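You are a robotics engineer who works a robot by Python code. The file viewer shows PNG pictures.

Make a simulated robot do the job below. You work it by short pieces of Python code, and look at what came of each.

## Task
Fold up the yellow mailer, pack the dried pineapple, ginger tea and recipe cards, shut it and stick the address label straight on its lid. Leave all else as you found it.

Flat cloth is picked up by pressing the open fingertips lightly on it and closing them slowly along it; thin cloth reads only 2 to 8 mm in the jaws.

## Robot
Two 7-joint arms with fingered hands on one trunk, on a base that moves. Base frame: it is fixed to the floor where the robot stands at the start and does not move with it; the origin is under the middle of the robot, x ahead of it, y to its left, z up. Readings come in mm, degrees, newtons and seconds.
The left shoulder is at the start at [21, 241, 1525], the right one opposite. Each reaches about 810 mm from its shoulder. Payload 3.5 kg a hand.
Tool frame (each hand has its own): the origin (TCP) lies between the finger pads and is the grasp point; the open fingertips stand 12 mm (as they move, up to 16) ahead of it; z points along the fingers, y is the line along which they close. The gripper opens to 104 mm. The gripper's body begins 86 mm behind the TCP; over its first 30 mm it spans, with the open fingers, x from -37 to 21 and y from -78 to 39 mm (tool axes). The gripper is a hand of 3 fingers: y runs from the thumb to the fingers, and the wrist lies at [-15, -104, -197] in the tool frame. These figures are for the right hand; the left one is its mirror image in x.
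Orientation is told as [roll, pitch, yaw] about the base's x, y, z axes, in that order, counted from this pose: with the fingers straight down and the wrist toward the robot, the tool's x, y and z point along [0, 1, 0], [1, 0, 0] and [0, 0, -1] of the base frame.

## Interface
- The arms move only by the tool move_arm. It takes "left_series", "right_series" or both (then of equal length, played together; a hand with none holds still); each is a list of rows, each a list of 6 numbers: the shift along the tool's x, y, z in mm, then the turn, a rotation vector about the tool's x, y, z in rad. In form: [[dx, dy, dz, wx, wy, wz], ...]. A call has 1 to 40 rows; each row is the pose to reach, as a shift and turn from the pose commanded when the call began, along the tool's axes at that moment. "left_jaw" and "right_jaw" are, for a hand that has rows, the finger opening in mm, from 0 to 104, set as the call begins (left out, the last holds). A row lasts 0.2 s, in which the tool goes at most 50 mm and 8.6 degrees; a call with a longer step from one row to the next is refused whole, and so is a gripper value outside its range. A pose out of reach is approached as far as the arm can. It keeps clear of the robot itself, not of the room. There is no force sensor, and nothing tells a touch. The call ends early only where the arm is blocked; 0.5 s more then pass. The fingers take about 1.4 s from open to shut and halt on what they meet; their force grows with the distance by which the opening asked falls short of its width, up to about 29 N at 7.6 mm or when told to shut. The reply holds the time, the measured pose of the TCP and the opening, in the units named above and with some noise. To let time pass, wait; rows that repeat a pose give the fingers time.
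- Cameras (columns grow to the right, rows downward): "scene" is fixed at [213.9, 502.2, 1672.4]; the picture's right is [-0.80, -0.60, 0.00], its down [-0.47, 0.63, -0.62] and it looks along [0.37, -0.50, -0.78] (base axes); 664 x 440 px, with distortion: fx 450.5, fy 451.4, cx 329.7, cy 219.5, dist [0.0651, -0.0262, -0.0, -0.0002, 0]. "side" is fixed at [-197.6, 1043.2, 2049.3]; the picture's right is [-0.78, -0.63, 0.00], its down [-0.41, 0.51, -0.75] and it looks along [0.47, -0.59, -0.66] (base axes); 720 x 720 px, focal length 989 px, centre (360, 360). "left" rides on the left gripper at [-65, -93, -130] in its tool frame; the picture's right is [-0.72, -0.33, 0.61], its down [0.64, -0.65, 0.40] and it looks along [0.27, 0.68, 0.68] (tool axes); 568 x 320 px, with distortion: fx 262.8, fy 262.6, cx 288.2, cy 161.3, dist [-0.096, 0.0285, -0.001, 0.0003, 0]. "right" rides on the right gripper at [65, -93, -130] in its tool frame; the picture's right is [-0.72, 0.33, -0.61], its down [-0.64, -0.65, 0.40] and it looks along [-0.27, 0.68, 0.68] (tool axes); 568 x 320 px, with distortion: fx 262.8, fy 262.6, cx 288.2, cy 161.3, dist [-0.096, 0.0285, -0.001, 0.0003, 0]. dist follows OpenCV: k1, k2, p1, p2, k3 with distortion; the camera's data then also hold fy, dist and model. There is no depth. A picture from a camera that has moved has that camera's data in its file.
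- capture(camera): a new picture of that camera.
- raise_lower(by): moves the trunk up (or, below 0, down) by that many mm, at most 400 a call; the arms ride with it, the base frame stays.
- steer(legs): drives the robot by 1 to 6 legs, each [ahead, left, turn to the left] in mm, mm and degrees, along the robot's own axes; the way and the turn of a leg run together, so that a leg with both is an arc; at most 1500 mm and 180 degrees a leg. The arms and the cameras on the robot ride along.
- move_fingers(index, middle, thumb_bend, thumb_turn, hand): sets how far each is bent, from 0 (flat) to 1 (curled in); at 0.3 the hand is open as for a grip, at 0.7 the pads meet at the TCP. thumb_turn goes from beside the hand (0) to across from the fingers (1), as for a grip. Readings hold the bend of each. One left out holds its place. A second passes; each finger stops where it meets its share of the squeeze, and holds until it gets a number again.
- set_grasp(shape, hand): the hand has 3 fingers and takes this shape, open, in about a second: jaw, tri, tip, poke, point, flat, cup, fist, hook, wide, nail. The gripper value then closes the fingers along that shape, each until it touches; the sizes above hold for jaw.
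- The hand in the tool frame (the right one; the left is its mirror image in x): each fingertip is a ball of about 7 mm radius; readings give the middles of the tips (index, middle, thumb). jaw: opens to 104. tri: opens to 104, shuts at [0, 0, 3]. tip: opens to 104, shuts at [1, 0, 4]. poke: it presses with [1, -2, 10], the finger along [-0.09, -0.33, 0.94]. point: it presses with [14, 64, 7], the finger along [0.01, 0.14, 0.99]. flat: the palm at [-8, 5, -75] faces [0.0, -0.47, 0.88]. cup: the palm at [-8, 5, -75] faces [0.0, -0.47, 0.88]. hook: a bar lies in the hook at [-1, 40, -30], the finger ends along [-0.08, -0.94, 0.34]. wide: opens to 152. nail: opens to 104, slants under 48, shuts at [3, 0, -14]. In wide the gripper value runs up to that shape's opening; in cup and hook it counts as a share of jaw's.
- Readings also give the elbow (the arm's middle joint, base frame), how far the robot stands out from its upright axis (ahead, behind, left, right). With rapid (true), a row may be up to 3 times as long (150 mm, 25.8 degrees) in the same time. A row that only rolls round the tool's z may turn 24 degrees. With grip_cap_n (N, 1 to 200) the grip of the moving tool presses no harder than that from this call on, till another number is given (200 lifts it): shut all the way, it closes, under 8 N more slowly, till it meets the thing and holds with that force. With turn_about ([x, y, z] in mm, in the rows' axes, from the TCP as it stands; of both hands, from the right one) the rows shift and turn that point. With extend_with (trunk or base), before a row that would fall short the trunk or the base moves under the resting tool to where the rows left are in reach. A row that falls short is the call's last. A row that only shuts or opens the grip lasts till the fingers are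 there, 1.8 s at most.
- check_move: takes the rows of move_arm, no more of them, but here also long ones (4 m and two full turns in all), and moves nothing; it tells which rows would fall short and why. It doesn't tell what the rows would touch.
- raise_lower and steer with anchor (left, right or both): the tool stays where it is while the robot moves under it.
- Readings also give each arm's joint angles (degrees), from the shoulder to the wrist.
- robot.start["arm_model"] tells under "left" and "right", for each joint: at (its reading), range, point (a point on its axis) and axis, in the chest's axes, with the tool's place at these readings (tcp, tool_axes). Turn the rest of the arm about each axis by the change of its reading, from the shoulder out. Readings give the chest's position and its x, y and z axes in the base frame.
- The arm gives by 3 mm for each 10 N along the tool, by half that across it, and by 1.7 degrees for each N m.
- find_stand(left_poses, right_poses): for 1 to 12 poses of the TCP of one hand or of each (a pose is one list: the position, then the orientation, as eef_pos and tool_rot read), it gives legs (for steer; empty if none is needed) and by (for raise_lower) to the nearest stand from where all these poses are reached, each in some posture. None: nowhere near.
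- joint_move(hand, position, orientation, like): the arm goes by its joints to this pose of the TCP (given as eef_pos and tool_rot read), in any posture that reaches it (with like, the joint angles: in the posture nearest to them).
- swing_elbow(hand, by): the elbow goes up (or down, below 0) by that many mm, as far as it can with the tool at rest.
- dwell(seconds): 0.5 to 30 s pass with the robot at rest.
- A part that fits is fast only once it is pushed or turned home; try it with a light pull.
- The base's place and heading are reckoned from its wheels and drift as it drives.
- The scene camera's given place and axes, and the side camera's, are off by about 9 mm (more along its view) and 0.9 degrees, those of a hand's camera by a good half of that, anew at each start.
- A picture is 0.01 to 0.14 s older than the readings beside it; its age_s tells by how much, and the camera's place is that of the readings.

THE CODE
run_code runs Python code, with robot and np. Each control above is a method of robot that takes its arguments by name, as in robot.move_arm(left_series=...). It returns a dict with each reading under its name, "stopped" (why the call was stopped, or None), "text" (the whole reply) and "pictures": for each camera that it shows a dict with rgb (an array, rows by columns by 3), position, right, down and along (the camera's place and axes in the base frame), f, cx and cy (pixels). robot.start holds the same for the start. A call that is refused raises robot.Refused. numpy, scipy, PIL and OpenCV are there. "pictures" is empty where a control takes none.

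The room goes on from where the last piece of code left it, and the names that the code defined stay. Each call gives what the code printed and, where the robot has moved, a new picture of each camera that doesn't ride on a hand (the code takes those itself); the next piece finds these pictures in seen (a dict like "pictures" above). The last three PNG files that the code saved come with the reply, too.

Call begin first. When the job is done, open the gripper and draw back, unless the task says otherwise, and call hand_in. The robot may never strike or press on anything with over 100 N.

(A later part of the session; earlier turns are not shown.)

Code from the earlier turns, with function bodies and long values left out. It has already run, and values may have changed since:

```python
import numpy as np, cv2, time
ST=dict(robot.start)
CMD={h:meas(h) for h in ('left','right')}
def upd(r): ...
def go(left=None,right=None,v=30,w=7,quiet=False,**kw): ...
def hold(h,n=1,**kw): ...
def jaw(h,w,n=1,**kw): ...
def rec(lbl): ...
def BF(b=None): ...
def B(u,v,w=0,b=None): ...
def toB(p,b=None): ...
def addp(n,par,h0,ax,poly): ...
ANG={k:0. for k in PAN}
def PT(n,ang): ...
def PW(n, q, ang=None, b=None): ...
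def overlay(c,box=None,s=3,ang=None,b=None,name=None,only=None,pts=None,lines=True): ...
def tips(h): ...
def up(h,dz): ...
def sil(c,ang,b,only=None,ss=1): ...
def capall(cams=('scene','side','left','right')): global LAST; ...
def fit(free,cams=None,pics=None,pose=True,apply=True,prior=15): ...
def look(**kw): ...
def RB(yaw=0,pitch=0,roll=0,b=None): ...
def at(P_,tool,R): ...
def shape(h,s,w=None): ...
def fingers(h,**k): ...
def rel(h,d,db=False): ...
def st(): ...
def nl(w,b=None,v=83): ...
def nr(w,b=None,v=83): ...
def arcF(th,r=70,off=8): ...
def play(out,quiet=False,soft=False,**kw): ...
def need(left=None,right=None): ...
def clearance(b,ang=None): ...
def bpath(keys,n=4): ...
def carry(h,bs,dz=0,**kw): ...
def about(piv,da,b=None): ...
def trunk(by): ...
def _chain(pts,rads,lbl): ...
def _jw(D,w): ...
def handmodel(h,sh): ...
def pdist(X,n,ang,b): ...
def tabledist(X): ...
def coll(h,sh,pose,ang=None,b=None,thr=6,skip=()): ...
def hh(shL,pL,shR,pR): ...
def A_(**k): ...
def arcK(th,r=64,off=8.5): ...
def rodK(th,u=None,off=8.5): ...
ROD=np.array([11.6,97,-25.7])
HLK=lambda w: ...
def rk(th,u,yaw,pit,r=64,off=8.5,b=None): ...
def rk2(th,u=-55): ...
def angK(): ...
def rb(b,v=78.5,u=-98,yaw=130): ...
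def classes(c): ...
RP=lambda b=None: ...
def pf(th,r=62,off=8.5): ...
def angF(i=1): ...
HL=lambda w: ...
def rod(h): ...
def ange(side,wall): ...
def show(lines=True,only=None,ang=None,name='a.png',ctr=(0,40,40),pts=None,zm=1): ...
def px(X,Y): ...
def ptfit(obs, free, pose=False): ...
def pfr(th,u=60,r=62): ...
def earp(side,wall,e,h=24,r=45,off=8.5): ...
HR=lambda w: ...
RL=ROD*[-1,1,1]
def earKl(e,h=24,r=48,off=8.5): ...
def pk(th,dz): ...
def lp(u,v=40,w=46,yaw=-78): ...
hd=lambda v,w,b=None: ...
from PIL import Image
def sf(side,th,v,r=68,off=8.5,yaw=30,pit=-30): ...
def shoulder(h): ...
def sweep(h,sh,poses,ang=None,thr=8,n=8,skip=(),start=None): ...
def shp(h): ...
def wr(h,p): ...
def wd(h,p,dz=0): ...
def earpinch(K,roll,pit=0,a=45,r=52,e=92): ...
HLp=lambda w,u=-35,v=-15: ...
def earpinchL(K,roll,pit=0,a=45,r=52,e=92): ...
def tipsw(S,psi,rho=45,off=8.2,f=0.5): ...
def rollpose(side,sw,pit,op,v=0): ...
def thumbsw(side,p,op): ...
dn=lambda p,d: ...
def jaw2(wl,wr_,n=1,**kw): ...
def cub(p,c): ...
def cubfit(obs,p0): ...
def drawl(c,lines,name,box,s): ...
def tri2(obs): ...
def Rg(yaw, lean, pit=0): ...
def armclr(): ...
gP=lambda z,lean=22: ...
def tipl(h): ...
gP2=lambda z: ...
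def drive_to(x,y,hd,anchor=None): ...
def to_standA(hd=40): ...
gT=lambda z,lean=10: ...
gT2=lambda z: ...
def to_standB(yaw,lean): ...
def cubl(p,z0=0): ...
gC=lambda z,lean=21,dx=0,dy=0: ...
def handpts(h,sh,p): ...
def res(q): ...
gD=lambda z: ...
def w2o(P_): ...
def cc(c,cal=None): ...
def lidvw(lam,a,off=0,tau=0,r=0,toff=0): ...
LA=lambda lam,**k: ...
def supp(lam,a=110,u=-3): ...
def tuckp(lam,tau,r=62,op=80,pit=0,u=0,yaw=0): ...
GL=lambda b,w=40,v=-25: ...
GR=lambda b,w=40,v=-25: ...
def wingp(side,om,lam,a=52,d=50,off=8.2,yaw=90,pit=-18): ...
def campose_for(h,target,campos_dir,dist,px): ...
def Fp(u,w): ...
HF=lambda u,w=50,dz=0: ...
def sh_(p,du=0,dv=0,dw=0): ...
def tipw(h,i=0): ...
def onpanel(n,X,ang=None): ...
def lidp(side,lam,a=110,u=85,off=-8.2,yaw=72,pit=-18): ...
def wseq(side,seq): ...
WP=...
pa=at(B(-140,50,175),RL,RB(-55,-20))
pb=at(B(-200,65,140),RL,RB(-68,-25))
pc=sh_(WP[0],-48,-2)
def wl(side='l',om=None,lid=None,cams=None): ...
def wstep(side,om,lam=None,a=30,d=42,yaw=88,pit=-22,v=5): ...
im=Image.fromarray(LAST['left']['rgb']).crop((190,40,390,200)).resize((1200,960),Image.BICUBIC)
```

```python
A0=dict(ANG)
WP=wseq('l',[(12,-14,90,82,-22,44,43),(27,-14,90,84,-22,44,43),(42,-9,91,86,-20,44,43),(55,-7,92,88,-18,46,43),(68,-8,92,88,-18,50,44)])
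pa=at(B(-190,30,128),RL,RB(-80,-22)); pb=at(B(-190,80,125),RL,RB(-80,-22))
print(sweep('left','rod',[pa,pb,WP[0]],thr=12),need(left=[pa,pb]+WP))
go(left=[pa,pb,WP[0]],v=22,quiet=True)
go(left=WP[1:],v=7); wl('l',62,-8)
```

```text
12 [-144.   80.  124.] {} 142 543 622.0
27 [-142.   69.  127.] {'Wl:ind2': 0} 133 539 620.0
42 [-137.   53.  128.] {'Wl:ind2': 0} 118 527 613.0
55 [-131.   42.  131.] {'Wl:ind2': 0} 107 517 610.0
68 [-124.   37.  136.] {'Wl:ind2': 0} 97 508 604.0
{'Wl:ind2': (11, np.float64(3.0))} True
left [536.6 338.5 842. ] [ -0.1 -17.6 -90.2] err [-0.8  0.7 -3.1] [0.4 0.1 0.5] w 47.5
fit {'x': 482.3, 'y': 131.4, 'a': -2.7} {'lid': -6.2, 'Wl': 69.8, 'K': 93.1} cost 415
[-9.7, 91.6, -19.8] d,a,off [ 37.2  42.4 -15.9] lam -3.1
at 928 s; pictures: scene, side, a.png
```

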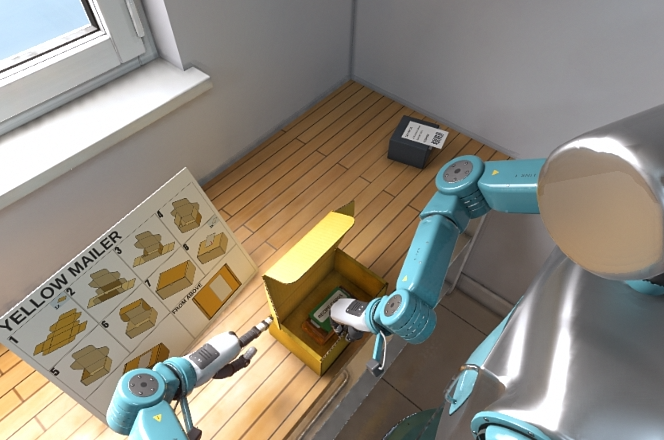

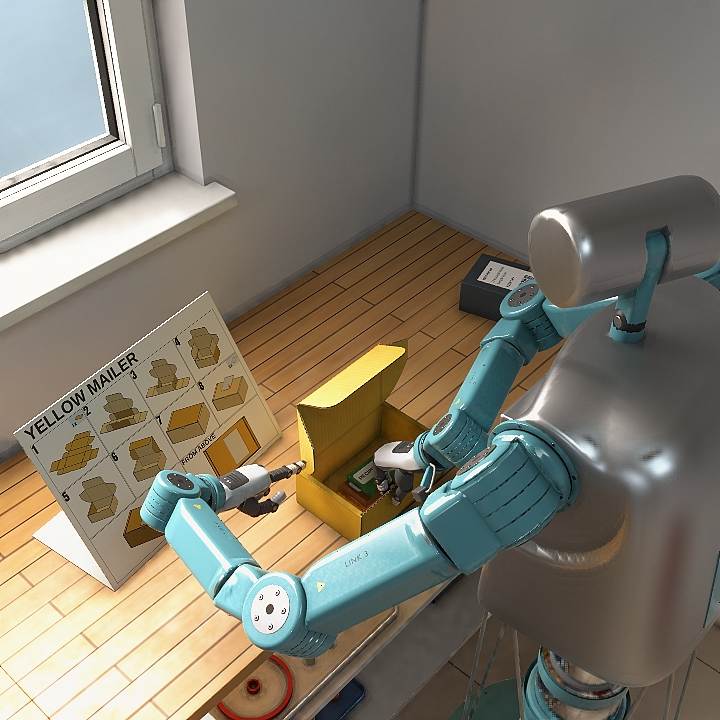

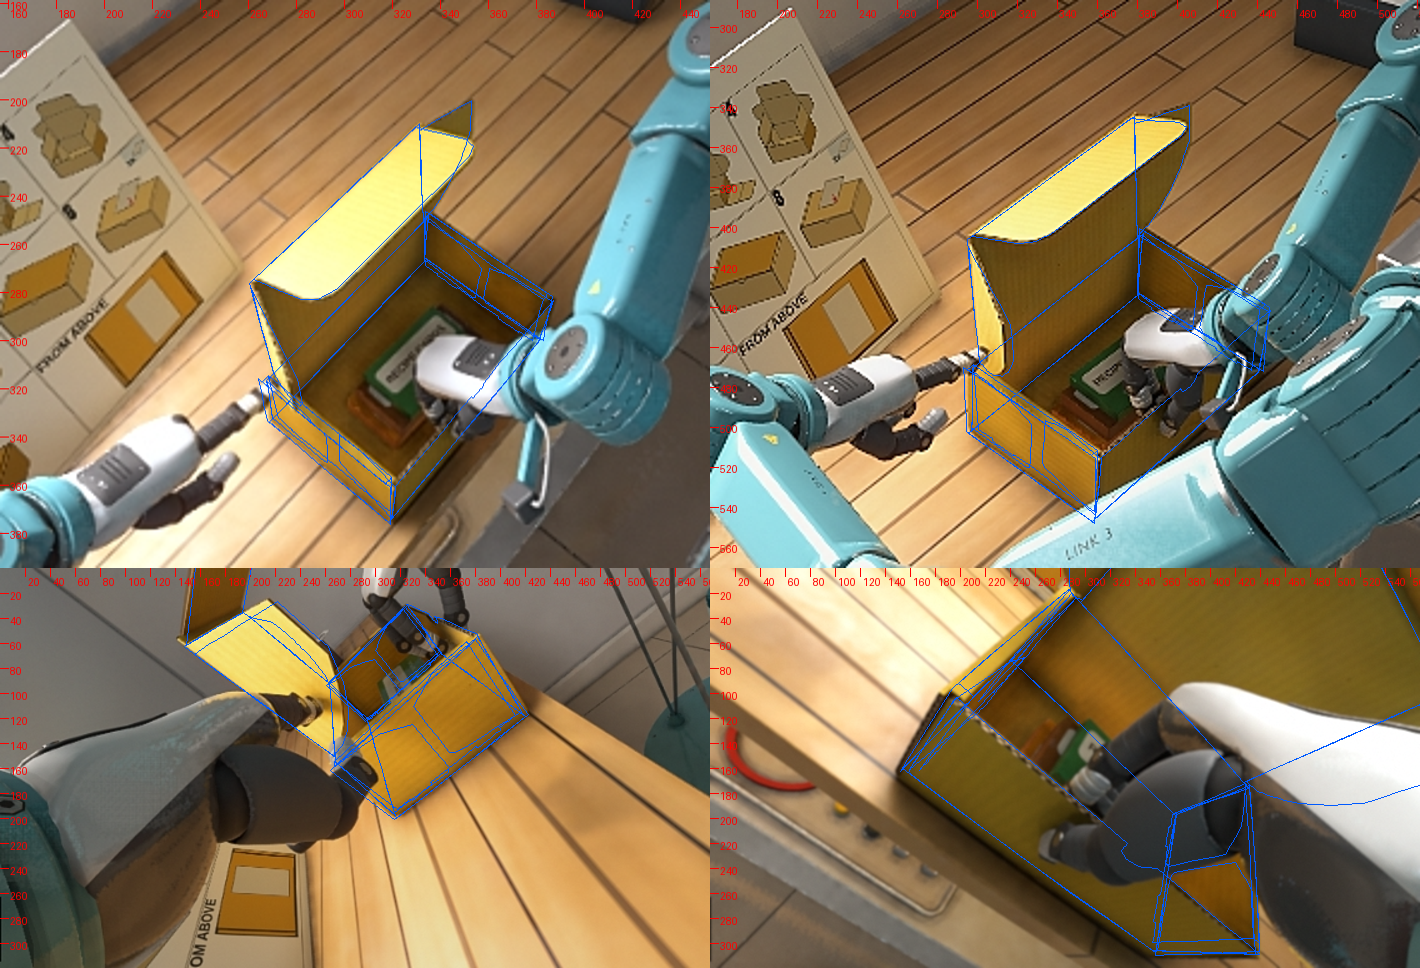

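```python
ANG.update(K=90)
WP=wseq('l',[(80,-7,91.5,88,-26,56,43),(93,-10,90.5,88,-33,62,44),(106,-13,90,88,-37,64,44),(118,-15,89,88,-38,64,44)])
print(need(left=WP))
go(left=WP[:3],v=7); wl('l',98,-12)
```

```text
80 [-116.   34.  142.] {'Wl:ind2': 0} 90 520 601.0
93 [-106.   36.  150.] {'Wl:ind2': 0} 86 532 603.0
106 [-96.  41. 154.] {'Wl:ind2': 0} 84 542 607.0
118 [-87.  47. 154.] {'Wl:ind2': 0} 85 546 613.0
True
left [537.  287.9 837.6] [  0.  -37.2 -90.6] err [-3.   0.9 -0.7] [-0.2  0.   0.1] w 48.1
fit {'x': 482.3, 'y': 131.4, 'a': -2.7} {'lid': -18.9, 'Wl': 103.7, 'K': 91.0} cost 445
[-4.9, 91.4, -20.9] d,a,off [41.8 54.2 -8.8] lam -17.9
at 930 s; pictures: scene, side, a.png
```

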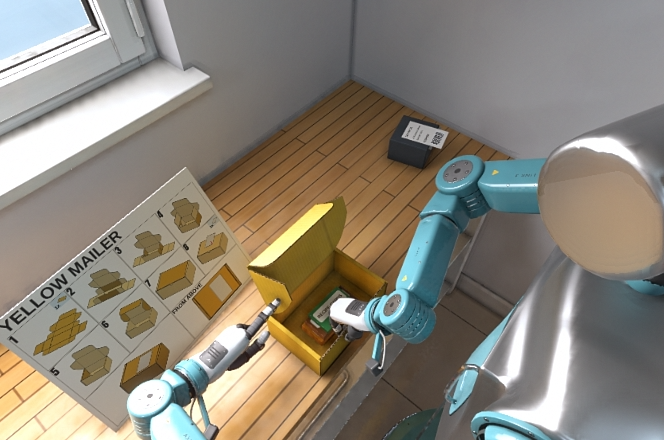

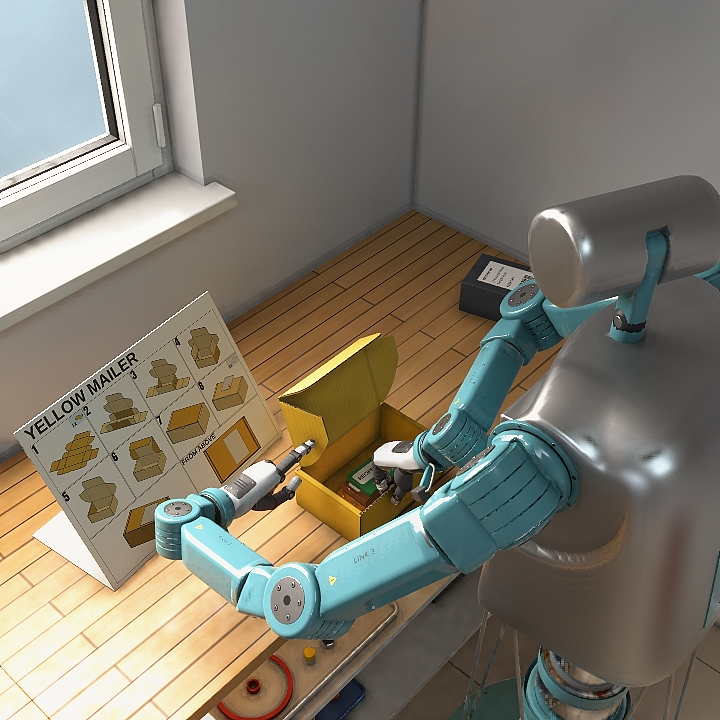

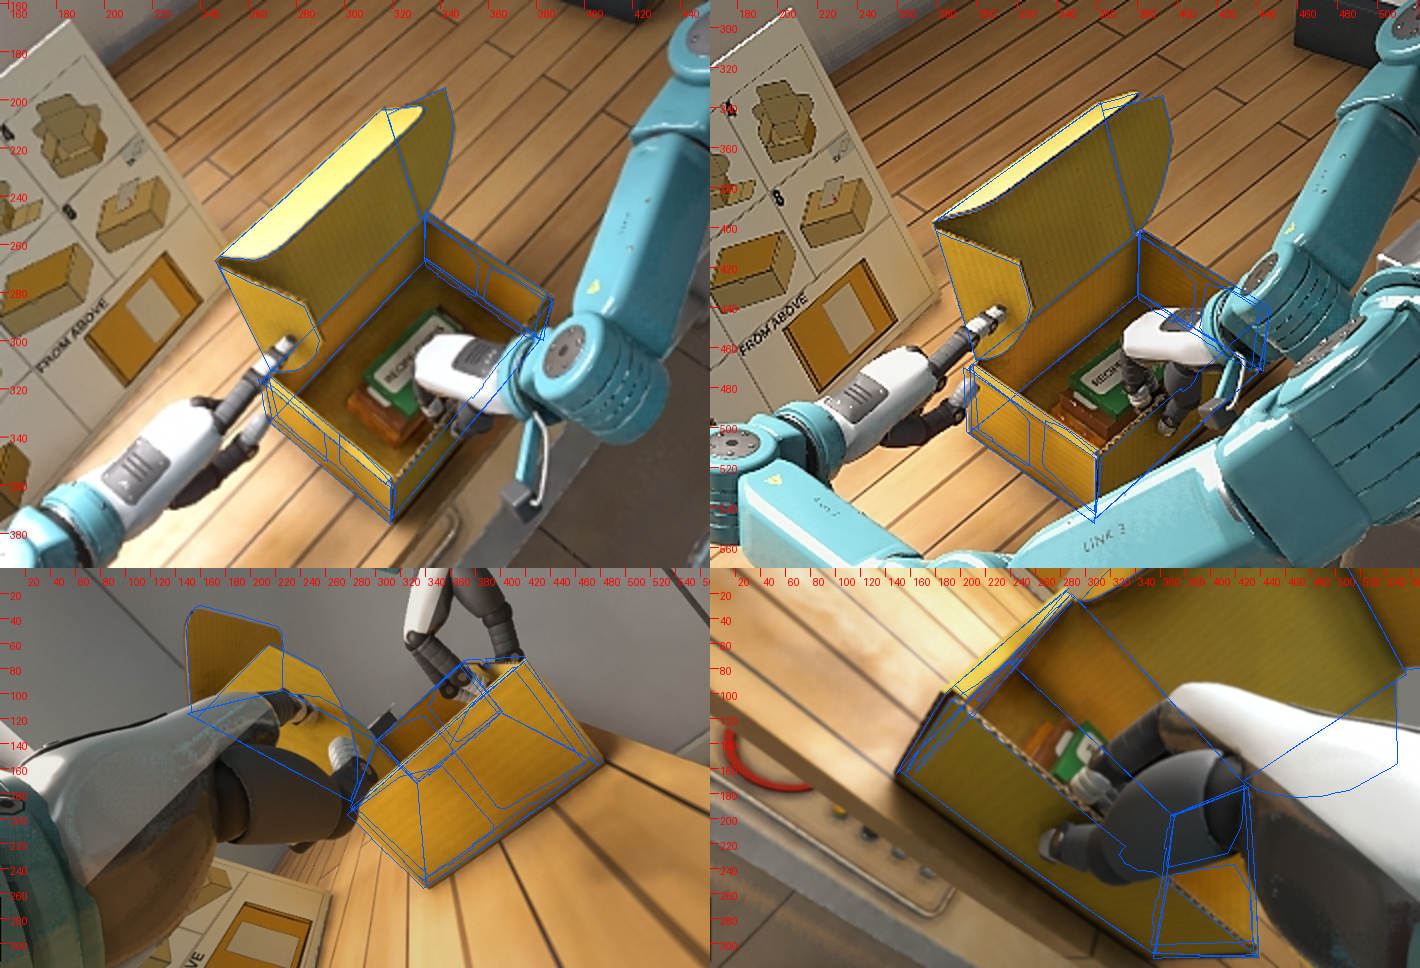

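```python
WP=wseq('l',[(114,-20,90,84,-38,66,43),(124,-23,89,80,-38,66,43)])
go(left=WP,v=6); wl('l',120,-22); show(ctr=(0,60,100),zm=0.8,name='b.png')
go(left=[sh_(CMD['left'],-22,-10),sh_(CMD['left'],-55,-12)],v=10); 
r=robot.dwell(seconds=1); upd(r); wl('l',88,-16)
```

```text
114 [-90.  53. 158.] {'Wl:ind2': 0} 92 535 600.0
124 [-83.  60. 158.] {'Wl:ind2': 0} 96 524 589.0
left [548.2 276.  841.4] [  0.3 -37.9 -82.5] err [-1.8  3.2  0.1] [ 0.1 -0.2  0.4] w 48.9
fit {'x': 482.3, 'y': 131.4, 'a': -2.7} {'lid': -16.1, 'Wl': 117.3, 'K': 84.5} cost 624
[-6.8, 93.2, -21.3] d,a,off [41.6 60.5 -6.6] lam -21.7
left [538.6 329.9 840.2] [  0.2 -37.9 -82.4] err [-2.   1.6 -1.1] [ 0.1 -0.1  0.4] w 50.8
fit {'x': 482.3, 'y': 131.4, 'a': -2.7} {'lid': -17.6, 'Wl': 82.5, 'K': 86.0} cost 552
[-12.1, 96.0, -24.8] d,a,off [ 59.6  57.9 -31.2] lam -21.6
at 935 s; pictures: scene, side, b.png, a.png
```

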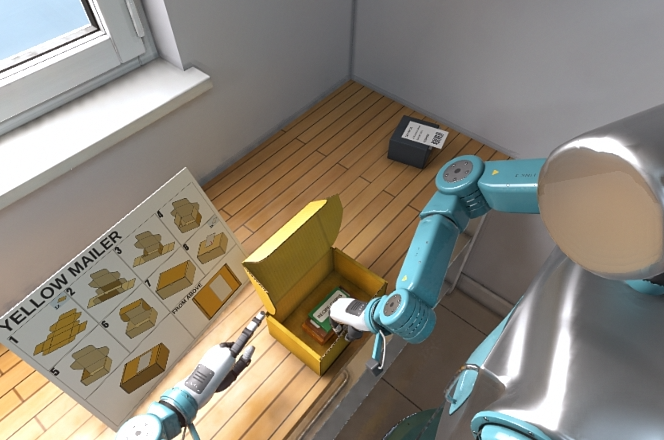

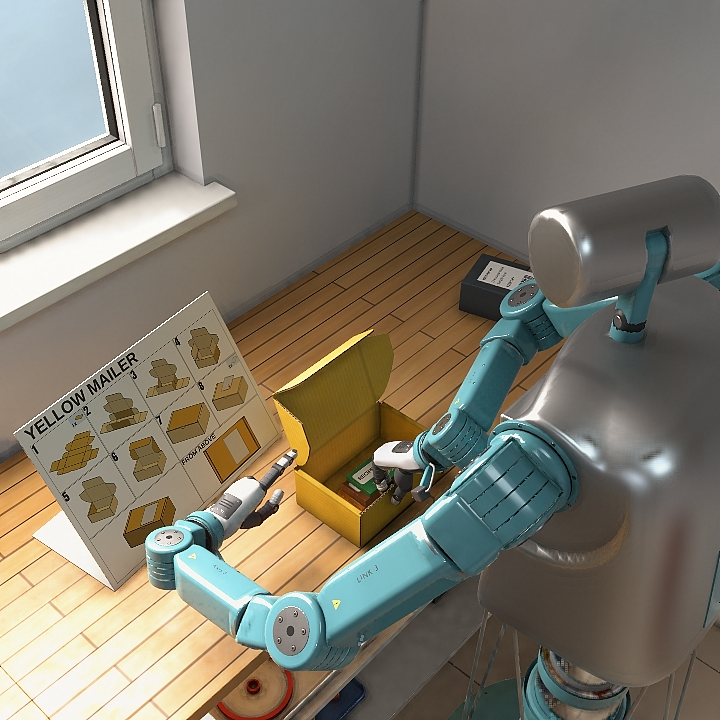

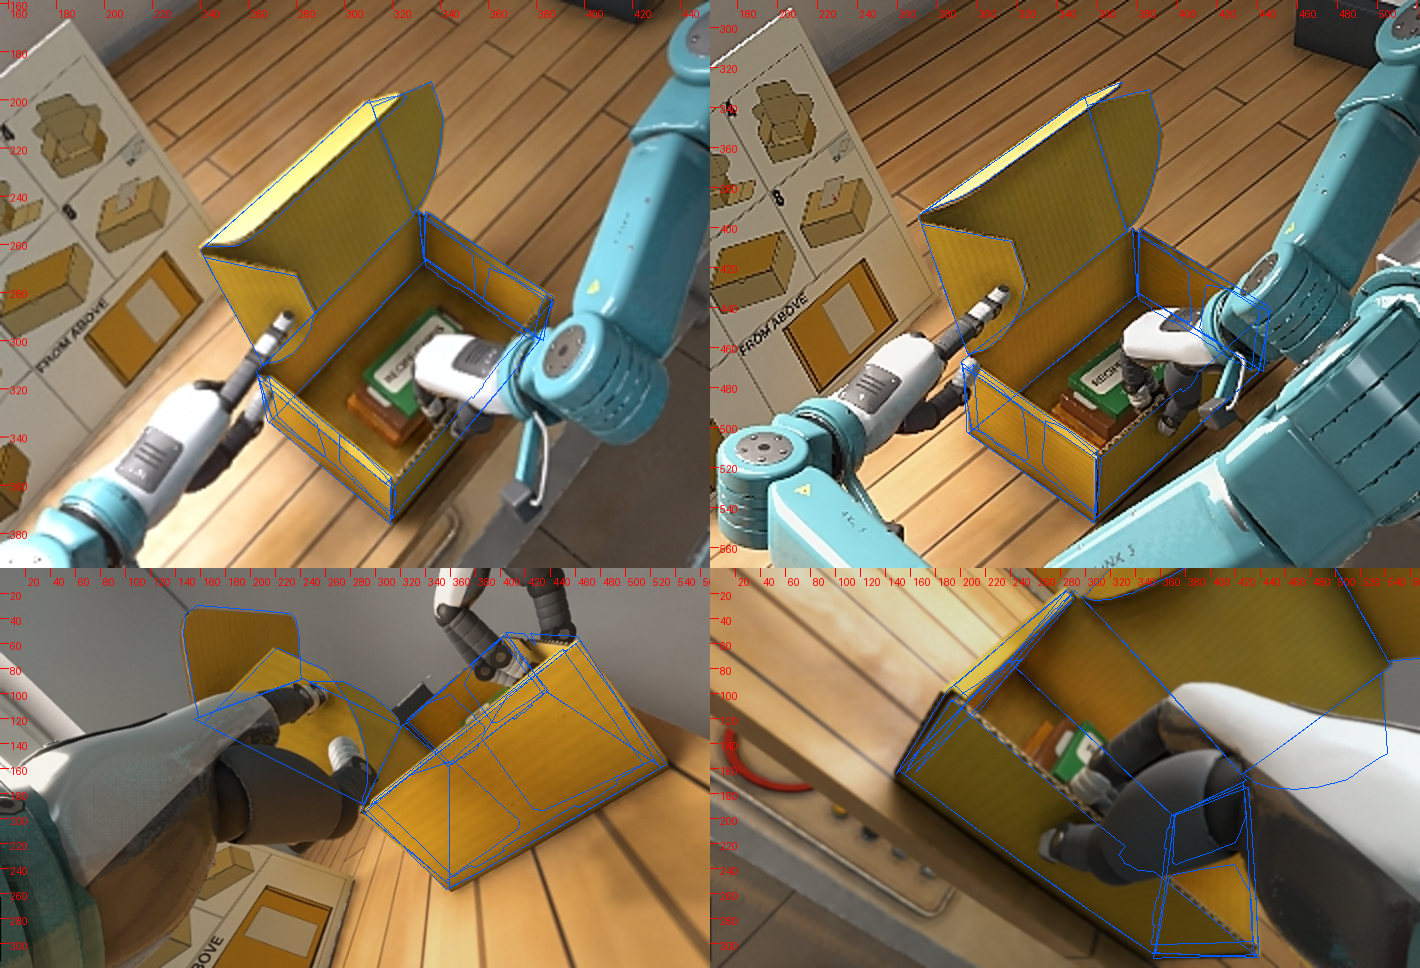

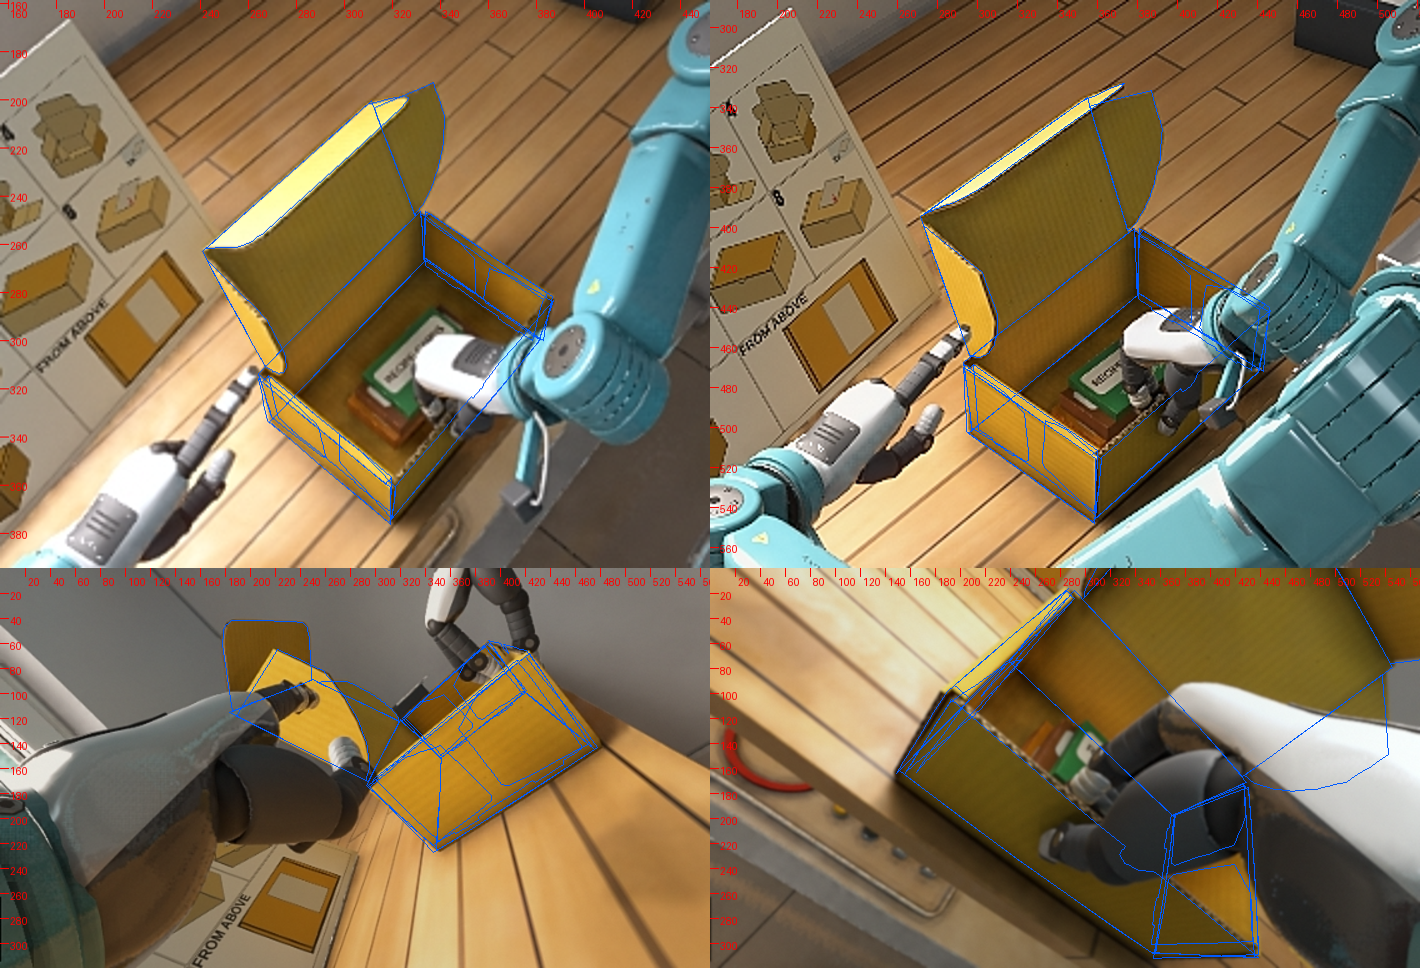

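```python
A0=dict(ANG)
WP=wseq('l',[(88,-21,86,82,-38,68,44),(105,-21,86,80,-38,68,44),(120,-22,85,76,-38,68,44),(134,-24,84.5,72,-38,68,44)])
go(left=WP,v=8); wl('l',127,-19); show(ctr=(0,60,100),zm=0.8,name='b.png')
go(left=[sh_(CMD['left'],-22,-14),sh_(CMD['left'],-62,-22)],v=10); 
r=robot.dwell(seconds=1); upd(r); wl('l',89,-18)
```

```text
88 [-110.   59.  160.] {'Wl:ind2': 0} 108 537 599.0
105 [-97.  58. 161.] {'Wl:ind2': 0} 101 525 588.0
120 [-85.  63. 160.] {'Wl:ind2': 0} 100 511 574.0
134 [-75.  71. 158.] {'Wl:ind2': 0} 104 501 574.0
left [549.2 266.1 842.2] [  0.1 -38.1 -74.5] err [-3.   1.3  0.4] [-0.1 -0.1  0.2] w 51.4
fit {'x': 482.3, 'y': 131.4, 'a': -2.7} {'lid': -24.0, 'Wl': 127.0, 'K': 88.4} cost 855
[-9.8, 96.7, -24.2] d,a,off [41.8 67.8 -2.1] lam -25.6
left [531.3 328.3 841. ] [  0.  -38.2 -74.4] err [-1.9  0.5 -0.8] [-0.2 -0.1  0.3] w 50.3
fit {'x': 482.3, 'y': 131.4, 'a': -2.7} {'lid': -21.2, 'Wl': 86.2, 'K': 89.2} cost 671
[-11.3, 95.6, -23.8] d,a,off [ 51.5  59.9 -34.4] lam -22.0
at 941 s; pictures: scene, side, b.png, a.png
```

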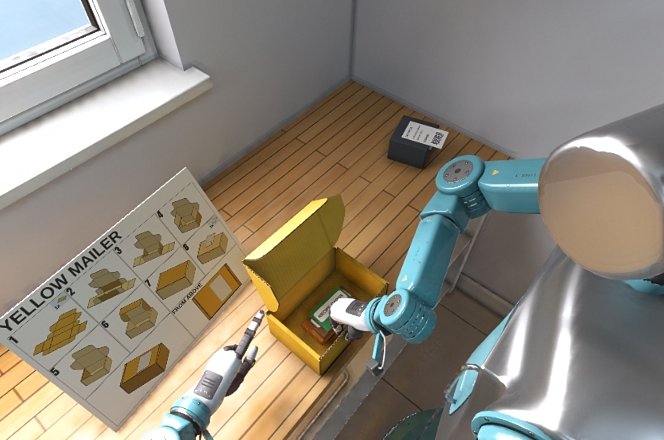

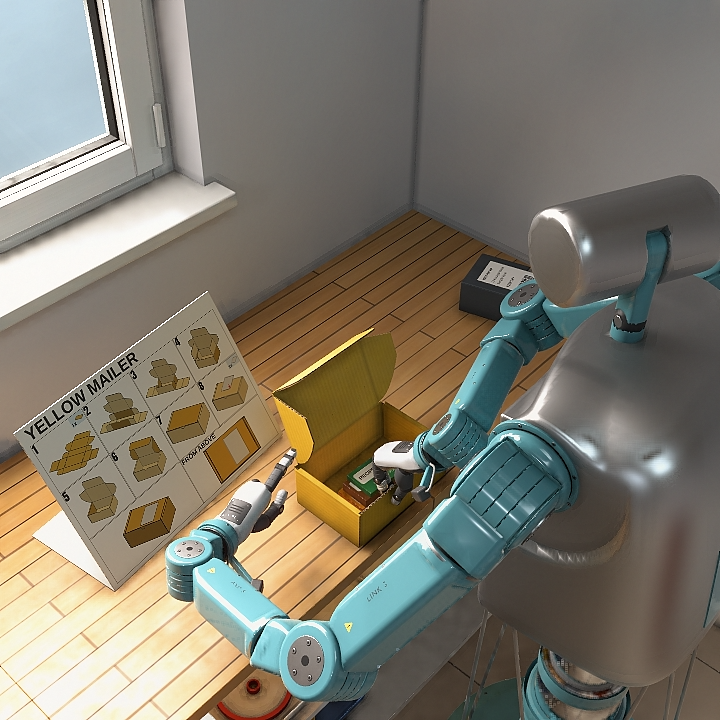

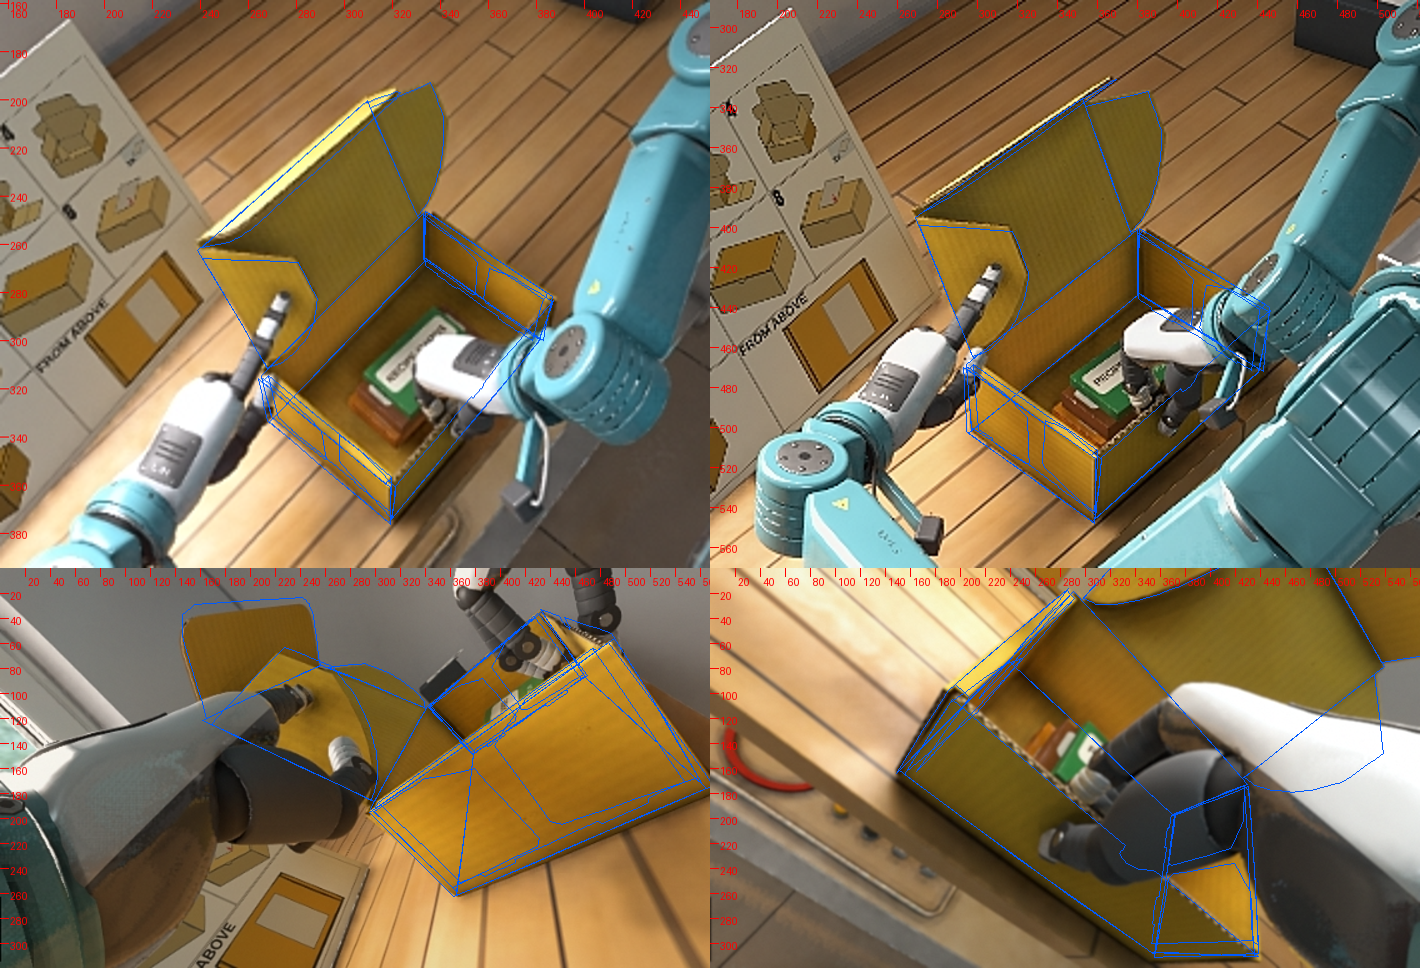

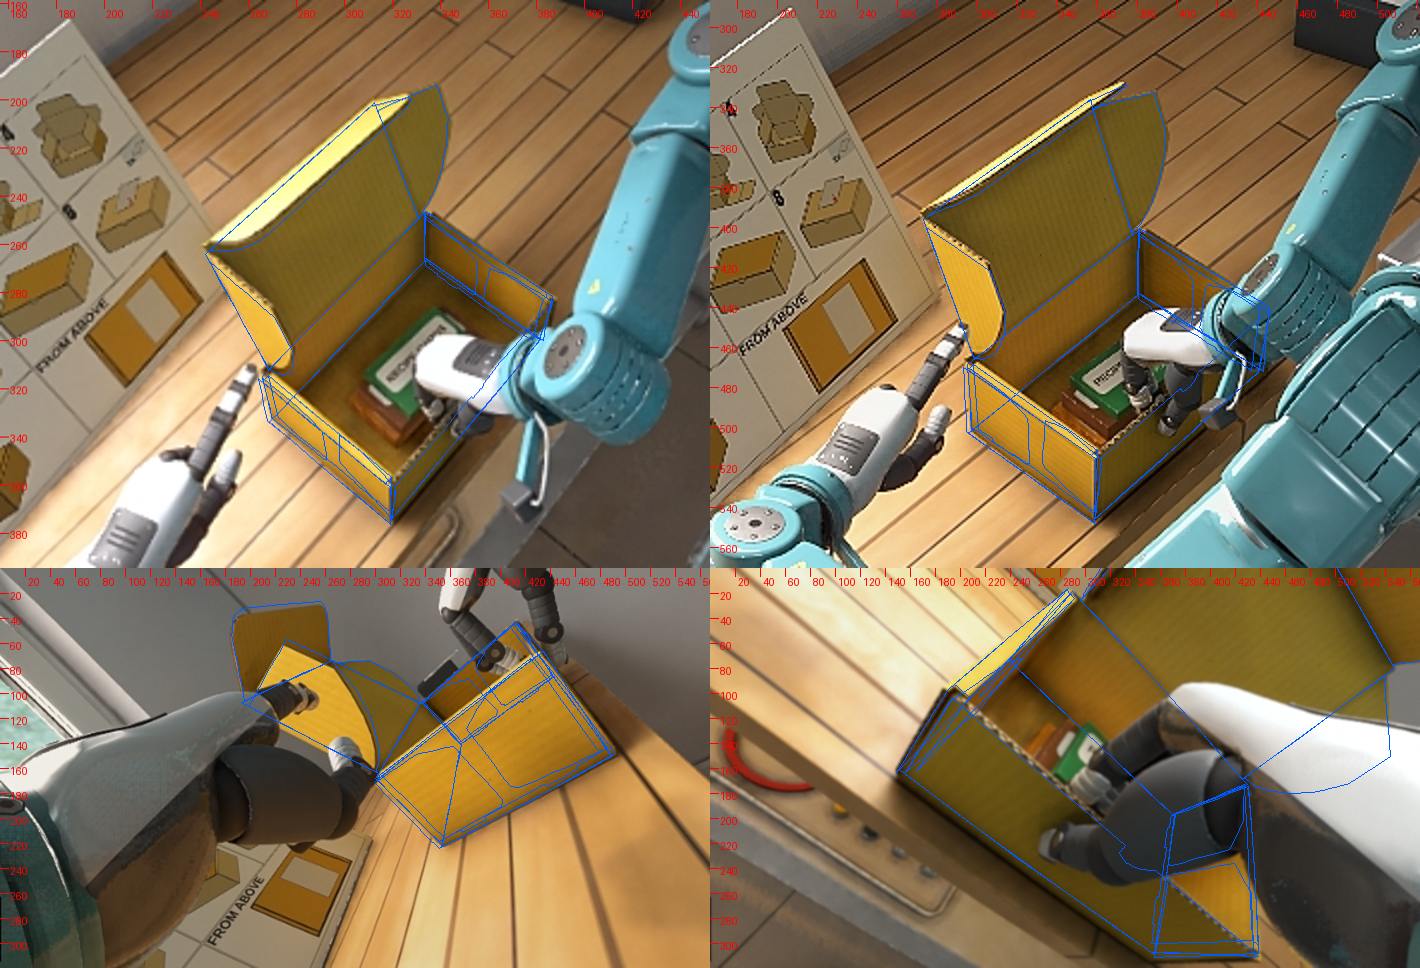

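```python
ANG.update(K=85,lid=-17); fit(['lid','Wl','K','Wr'],cams=('scene','side','left'),pose=True)
A0=dict(ANG)
WP=wseq('l',[(92,-21,86,76,-38,70,44),(110,-22,85,74,-38,70,44),(127,-24,84.5,72,-38,70,44),(140,-27,84.5,68,-38,70,44)])
go(left=WP,v=8); wl('l',132,-22); show(ctr=(0,60,100),zm=0.8,name='b.png')
go(left=[sh_(CMD['left'],-22,-18),sh_(CMD['left'],-66,-32)],v=10); 
r=robot.dwell(seconds=1); upd(r); capall(); ANG.update(K=85,lid=-18,Wl=90); fit(['lid','Wl','K'],cams=('scene','side','left'),pose=True); show(ctr=(0,60,100),zm=0.8)
```

```text
fit {'x': 479.0, 'y': 129.4, 'a': -3.3} {'lid': -16.8, 'Wl': 86.1, 'K': 84.3, 'Wr': 0.9} cost 525
92 [-107.   59.  163.] {'Wl:ind2': 0} 104 513 572.0
110 [-93.  62. 163.] {'Wl:ind2': 0} 100 504 566.0
127 [-80.  70. 161.] {'Wl:ind2': 0} 101 499 571.0
140 [-72.  79. 159.] {'Wl:ind2': 0} 102 491 575.0
left [550.3 258.4 843.1] [  0.4 -38.2 -71.4] err [-3.1  1.   0.6] [-0.1 -0.4  0.2] w 49.1
fit {'x': 479.0, 'y': 129.4, 'a': -3.3} {'lid': -20.2, 'Wl': 131.9, 'K': 83.4} cost 863
[-12.2, 93.5, -21.7] d,a,off [46.1 63.6 -4.5] lam -26.8
left [523.1 326.2 842.6] [  0.4 -37.9 -71.3] err [-2.1  1.1  0.1] [ 0.2 -0.3  0.3] w 50.7
fit {'x': 478.9, 'y': 130.2, 'a': -4.2} {'lid': -14.3, 'Wl': 90.0, 'K': 82.7} cost 531
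at 947 s; pictures: scene, side, b.png, a.png
```

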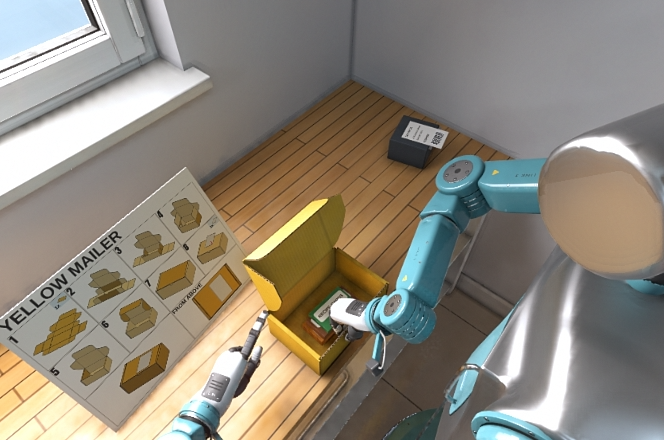

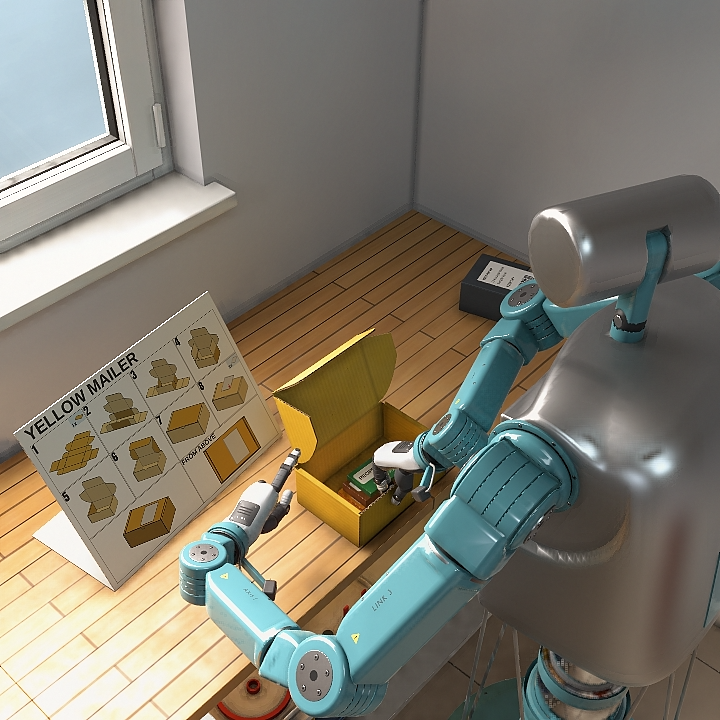

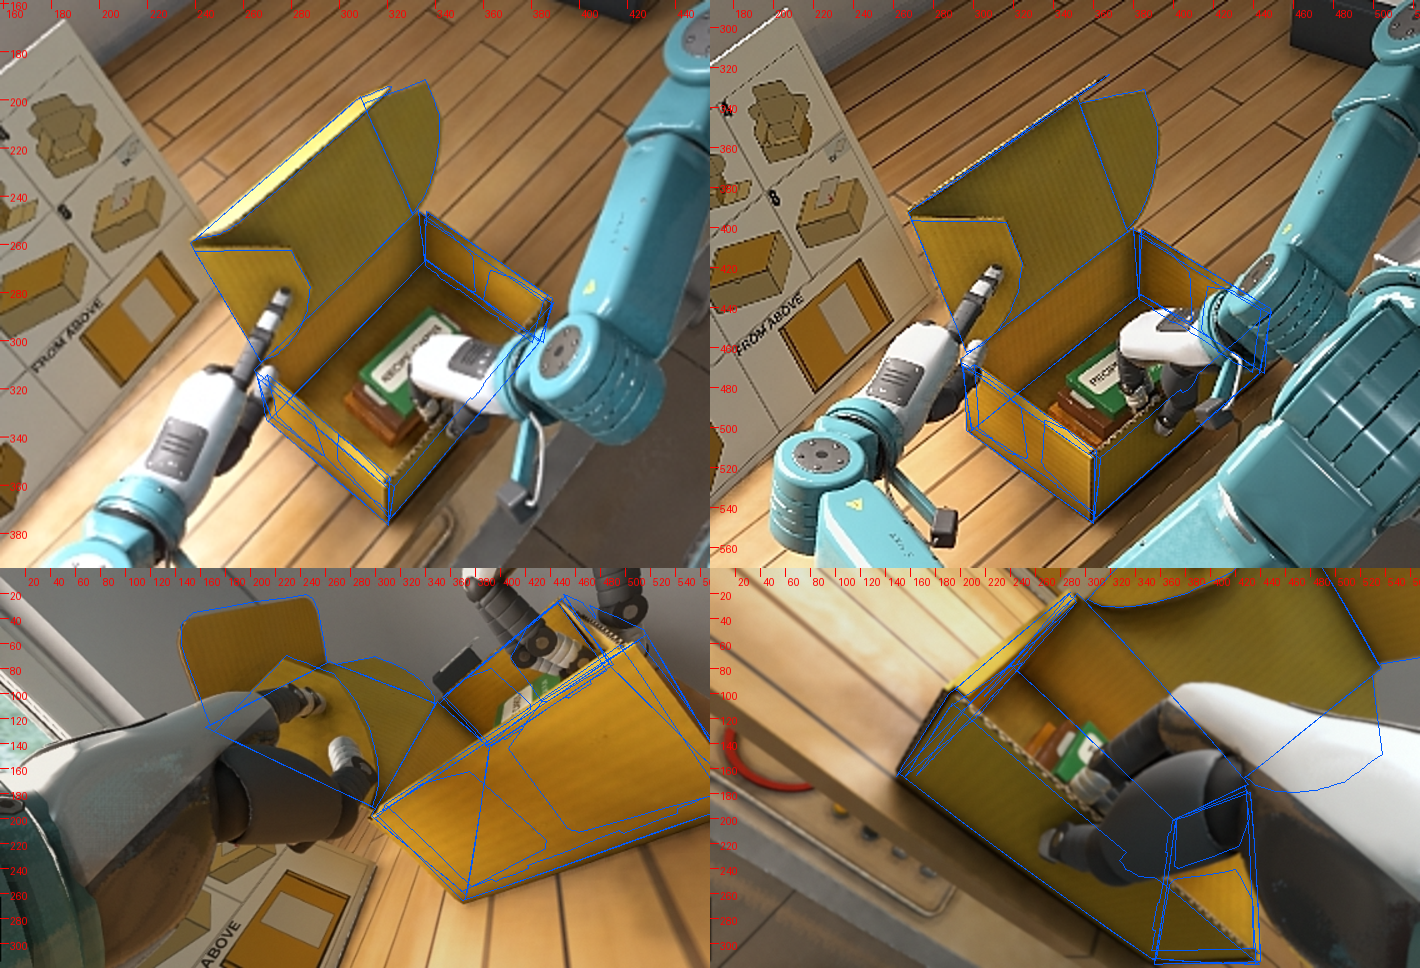

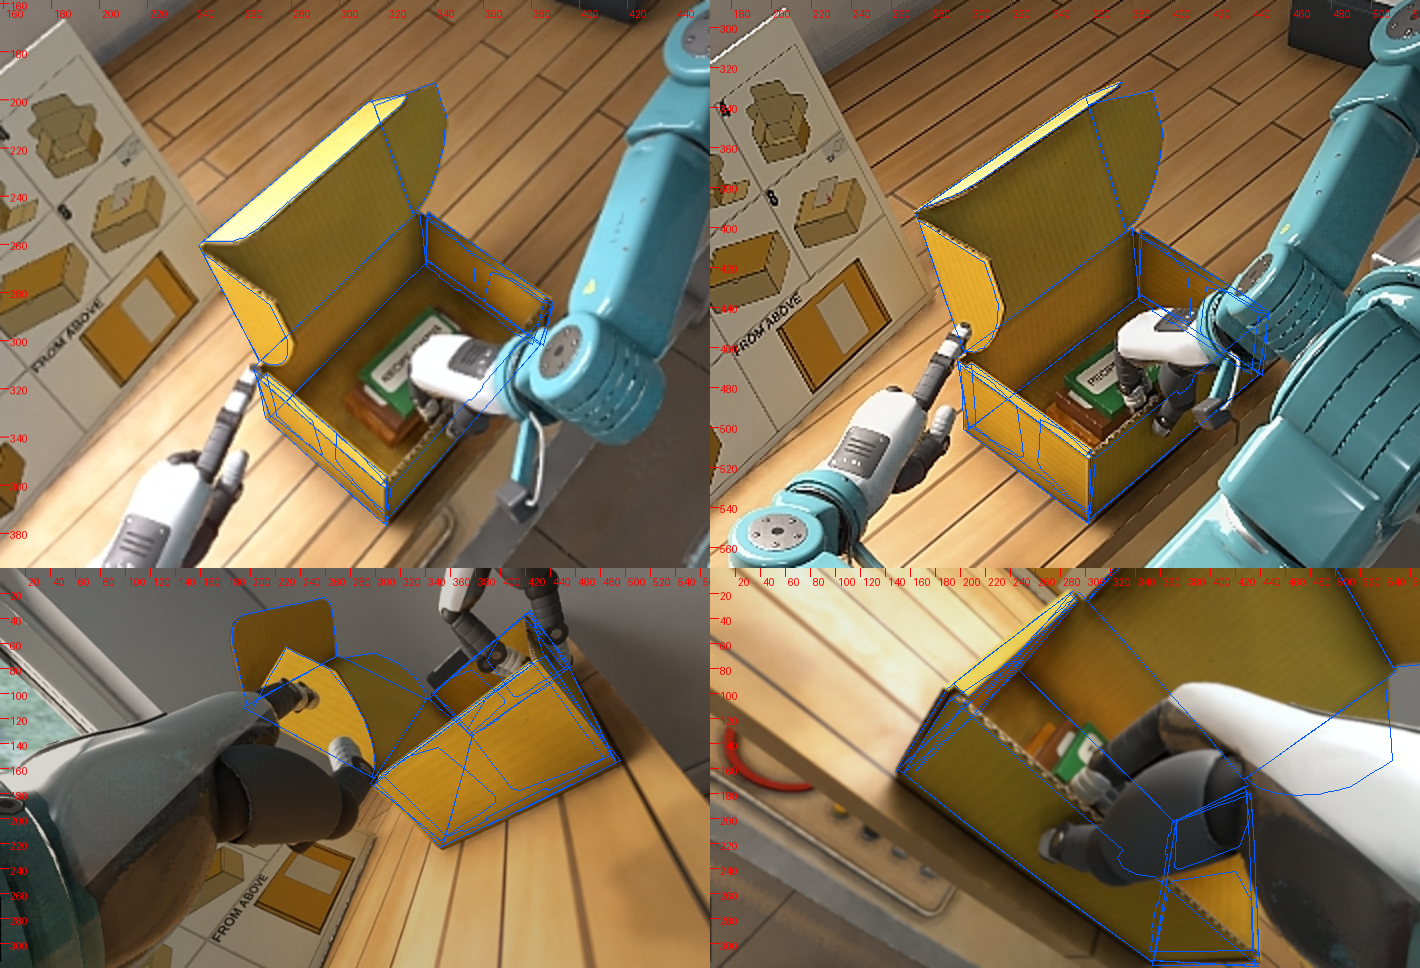

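```python
go(right=sh_(CMD['right'],dw=4),v=5,quiet=True); jaw('right',24)
go(right=[sh_(CMD['right'],dw=50),sh_(CMD['right'],0,-10,90)],v=20,quiet=True)
pR=at(B(215,60,140),ROD,RB(70,-25))
pathR=[(B(90,-90,150),RB(30,-5)),(B(220,-30,130),RB(60,-18)),pR]
pL=(B(-200,-60,140),RB(-55,-15))
print(sweep('right',24,pathR,thr=20),need(right=pathR),sweep('left','rod',[pL],thr=20),coll('right','rod',pR,thr=30))
go(right=pathR,v=35); rod('right')
go(left=pL,v=30); shape('left','jaw',24)
capall(); fit(['lid','Wl','K','Wr','F'],cams=('scene','side','left','right'),pose=True); show(ctr=(0,60,100),zm=0.8); print(armclr())
```

```text
{} True {} {}
right [ 502.4 -164.7  838.2] [  0.  -25.   66.1] err [ 0.5 -1.  -0.8] [ 0.  -0.   0.3] w 23.7
right point [0.28, 0.96, 1.0, 0.66] [[13.6, 62.9, 0.0], [-9.6, -7.9, -51.6], [18.2, 33.4, -27.2]]
right [0.0, 1.0, 0.99, 0.87] [[12.3, 96.7, -23.4], [-10.2, -7.0, -57.9], [18.4, 31.4, -25.5]]
[[11.2, 95.9, -25.1], [-10.2, -7.0, -57.9], [18.4, 31.4, -25.5]]
left [429.7 335.  901.7] [  0.2 -15.1 -58.9] err [-4.   1.  -1.6] [ 0.  -0.2  0.4] w 50.4
left jaw [0.61, 0.6, 0.61, 1.0] [[-5.6, 19.8, 4.0], [10.6, 19.6, 4.0], [-0.9, -19.8, 2.8]]
fit {'x': 478.3, 'y': 129.4, 'a': -2.5} {'lid': -17.6, 'Wl': 108.1, 'K': 85.1, 'Wr': 1.9, 'F': 101.1} cost 564
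{'elbow': [248.0, -364.0, 1170.0], 'disp': 139, 'box': 319, 'wall': 238}
at 961 s; pictures: scene, side, a.png
```

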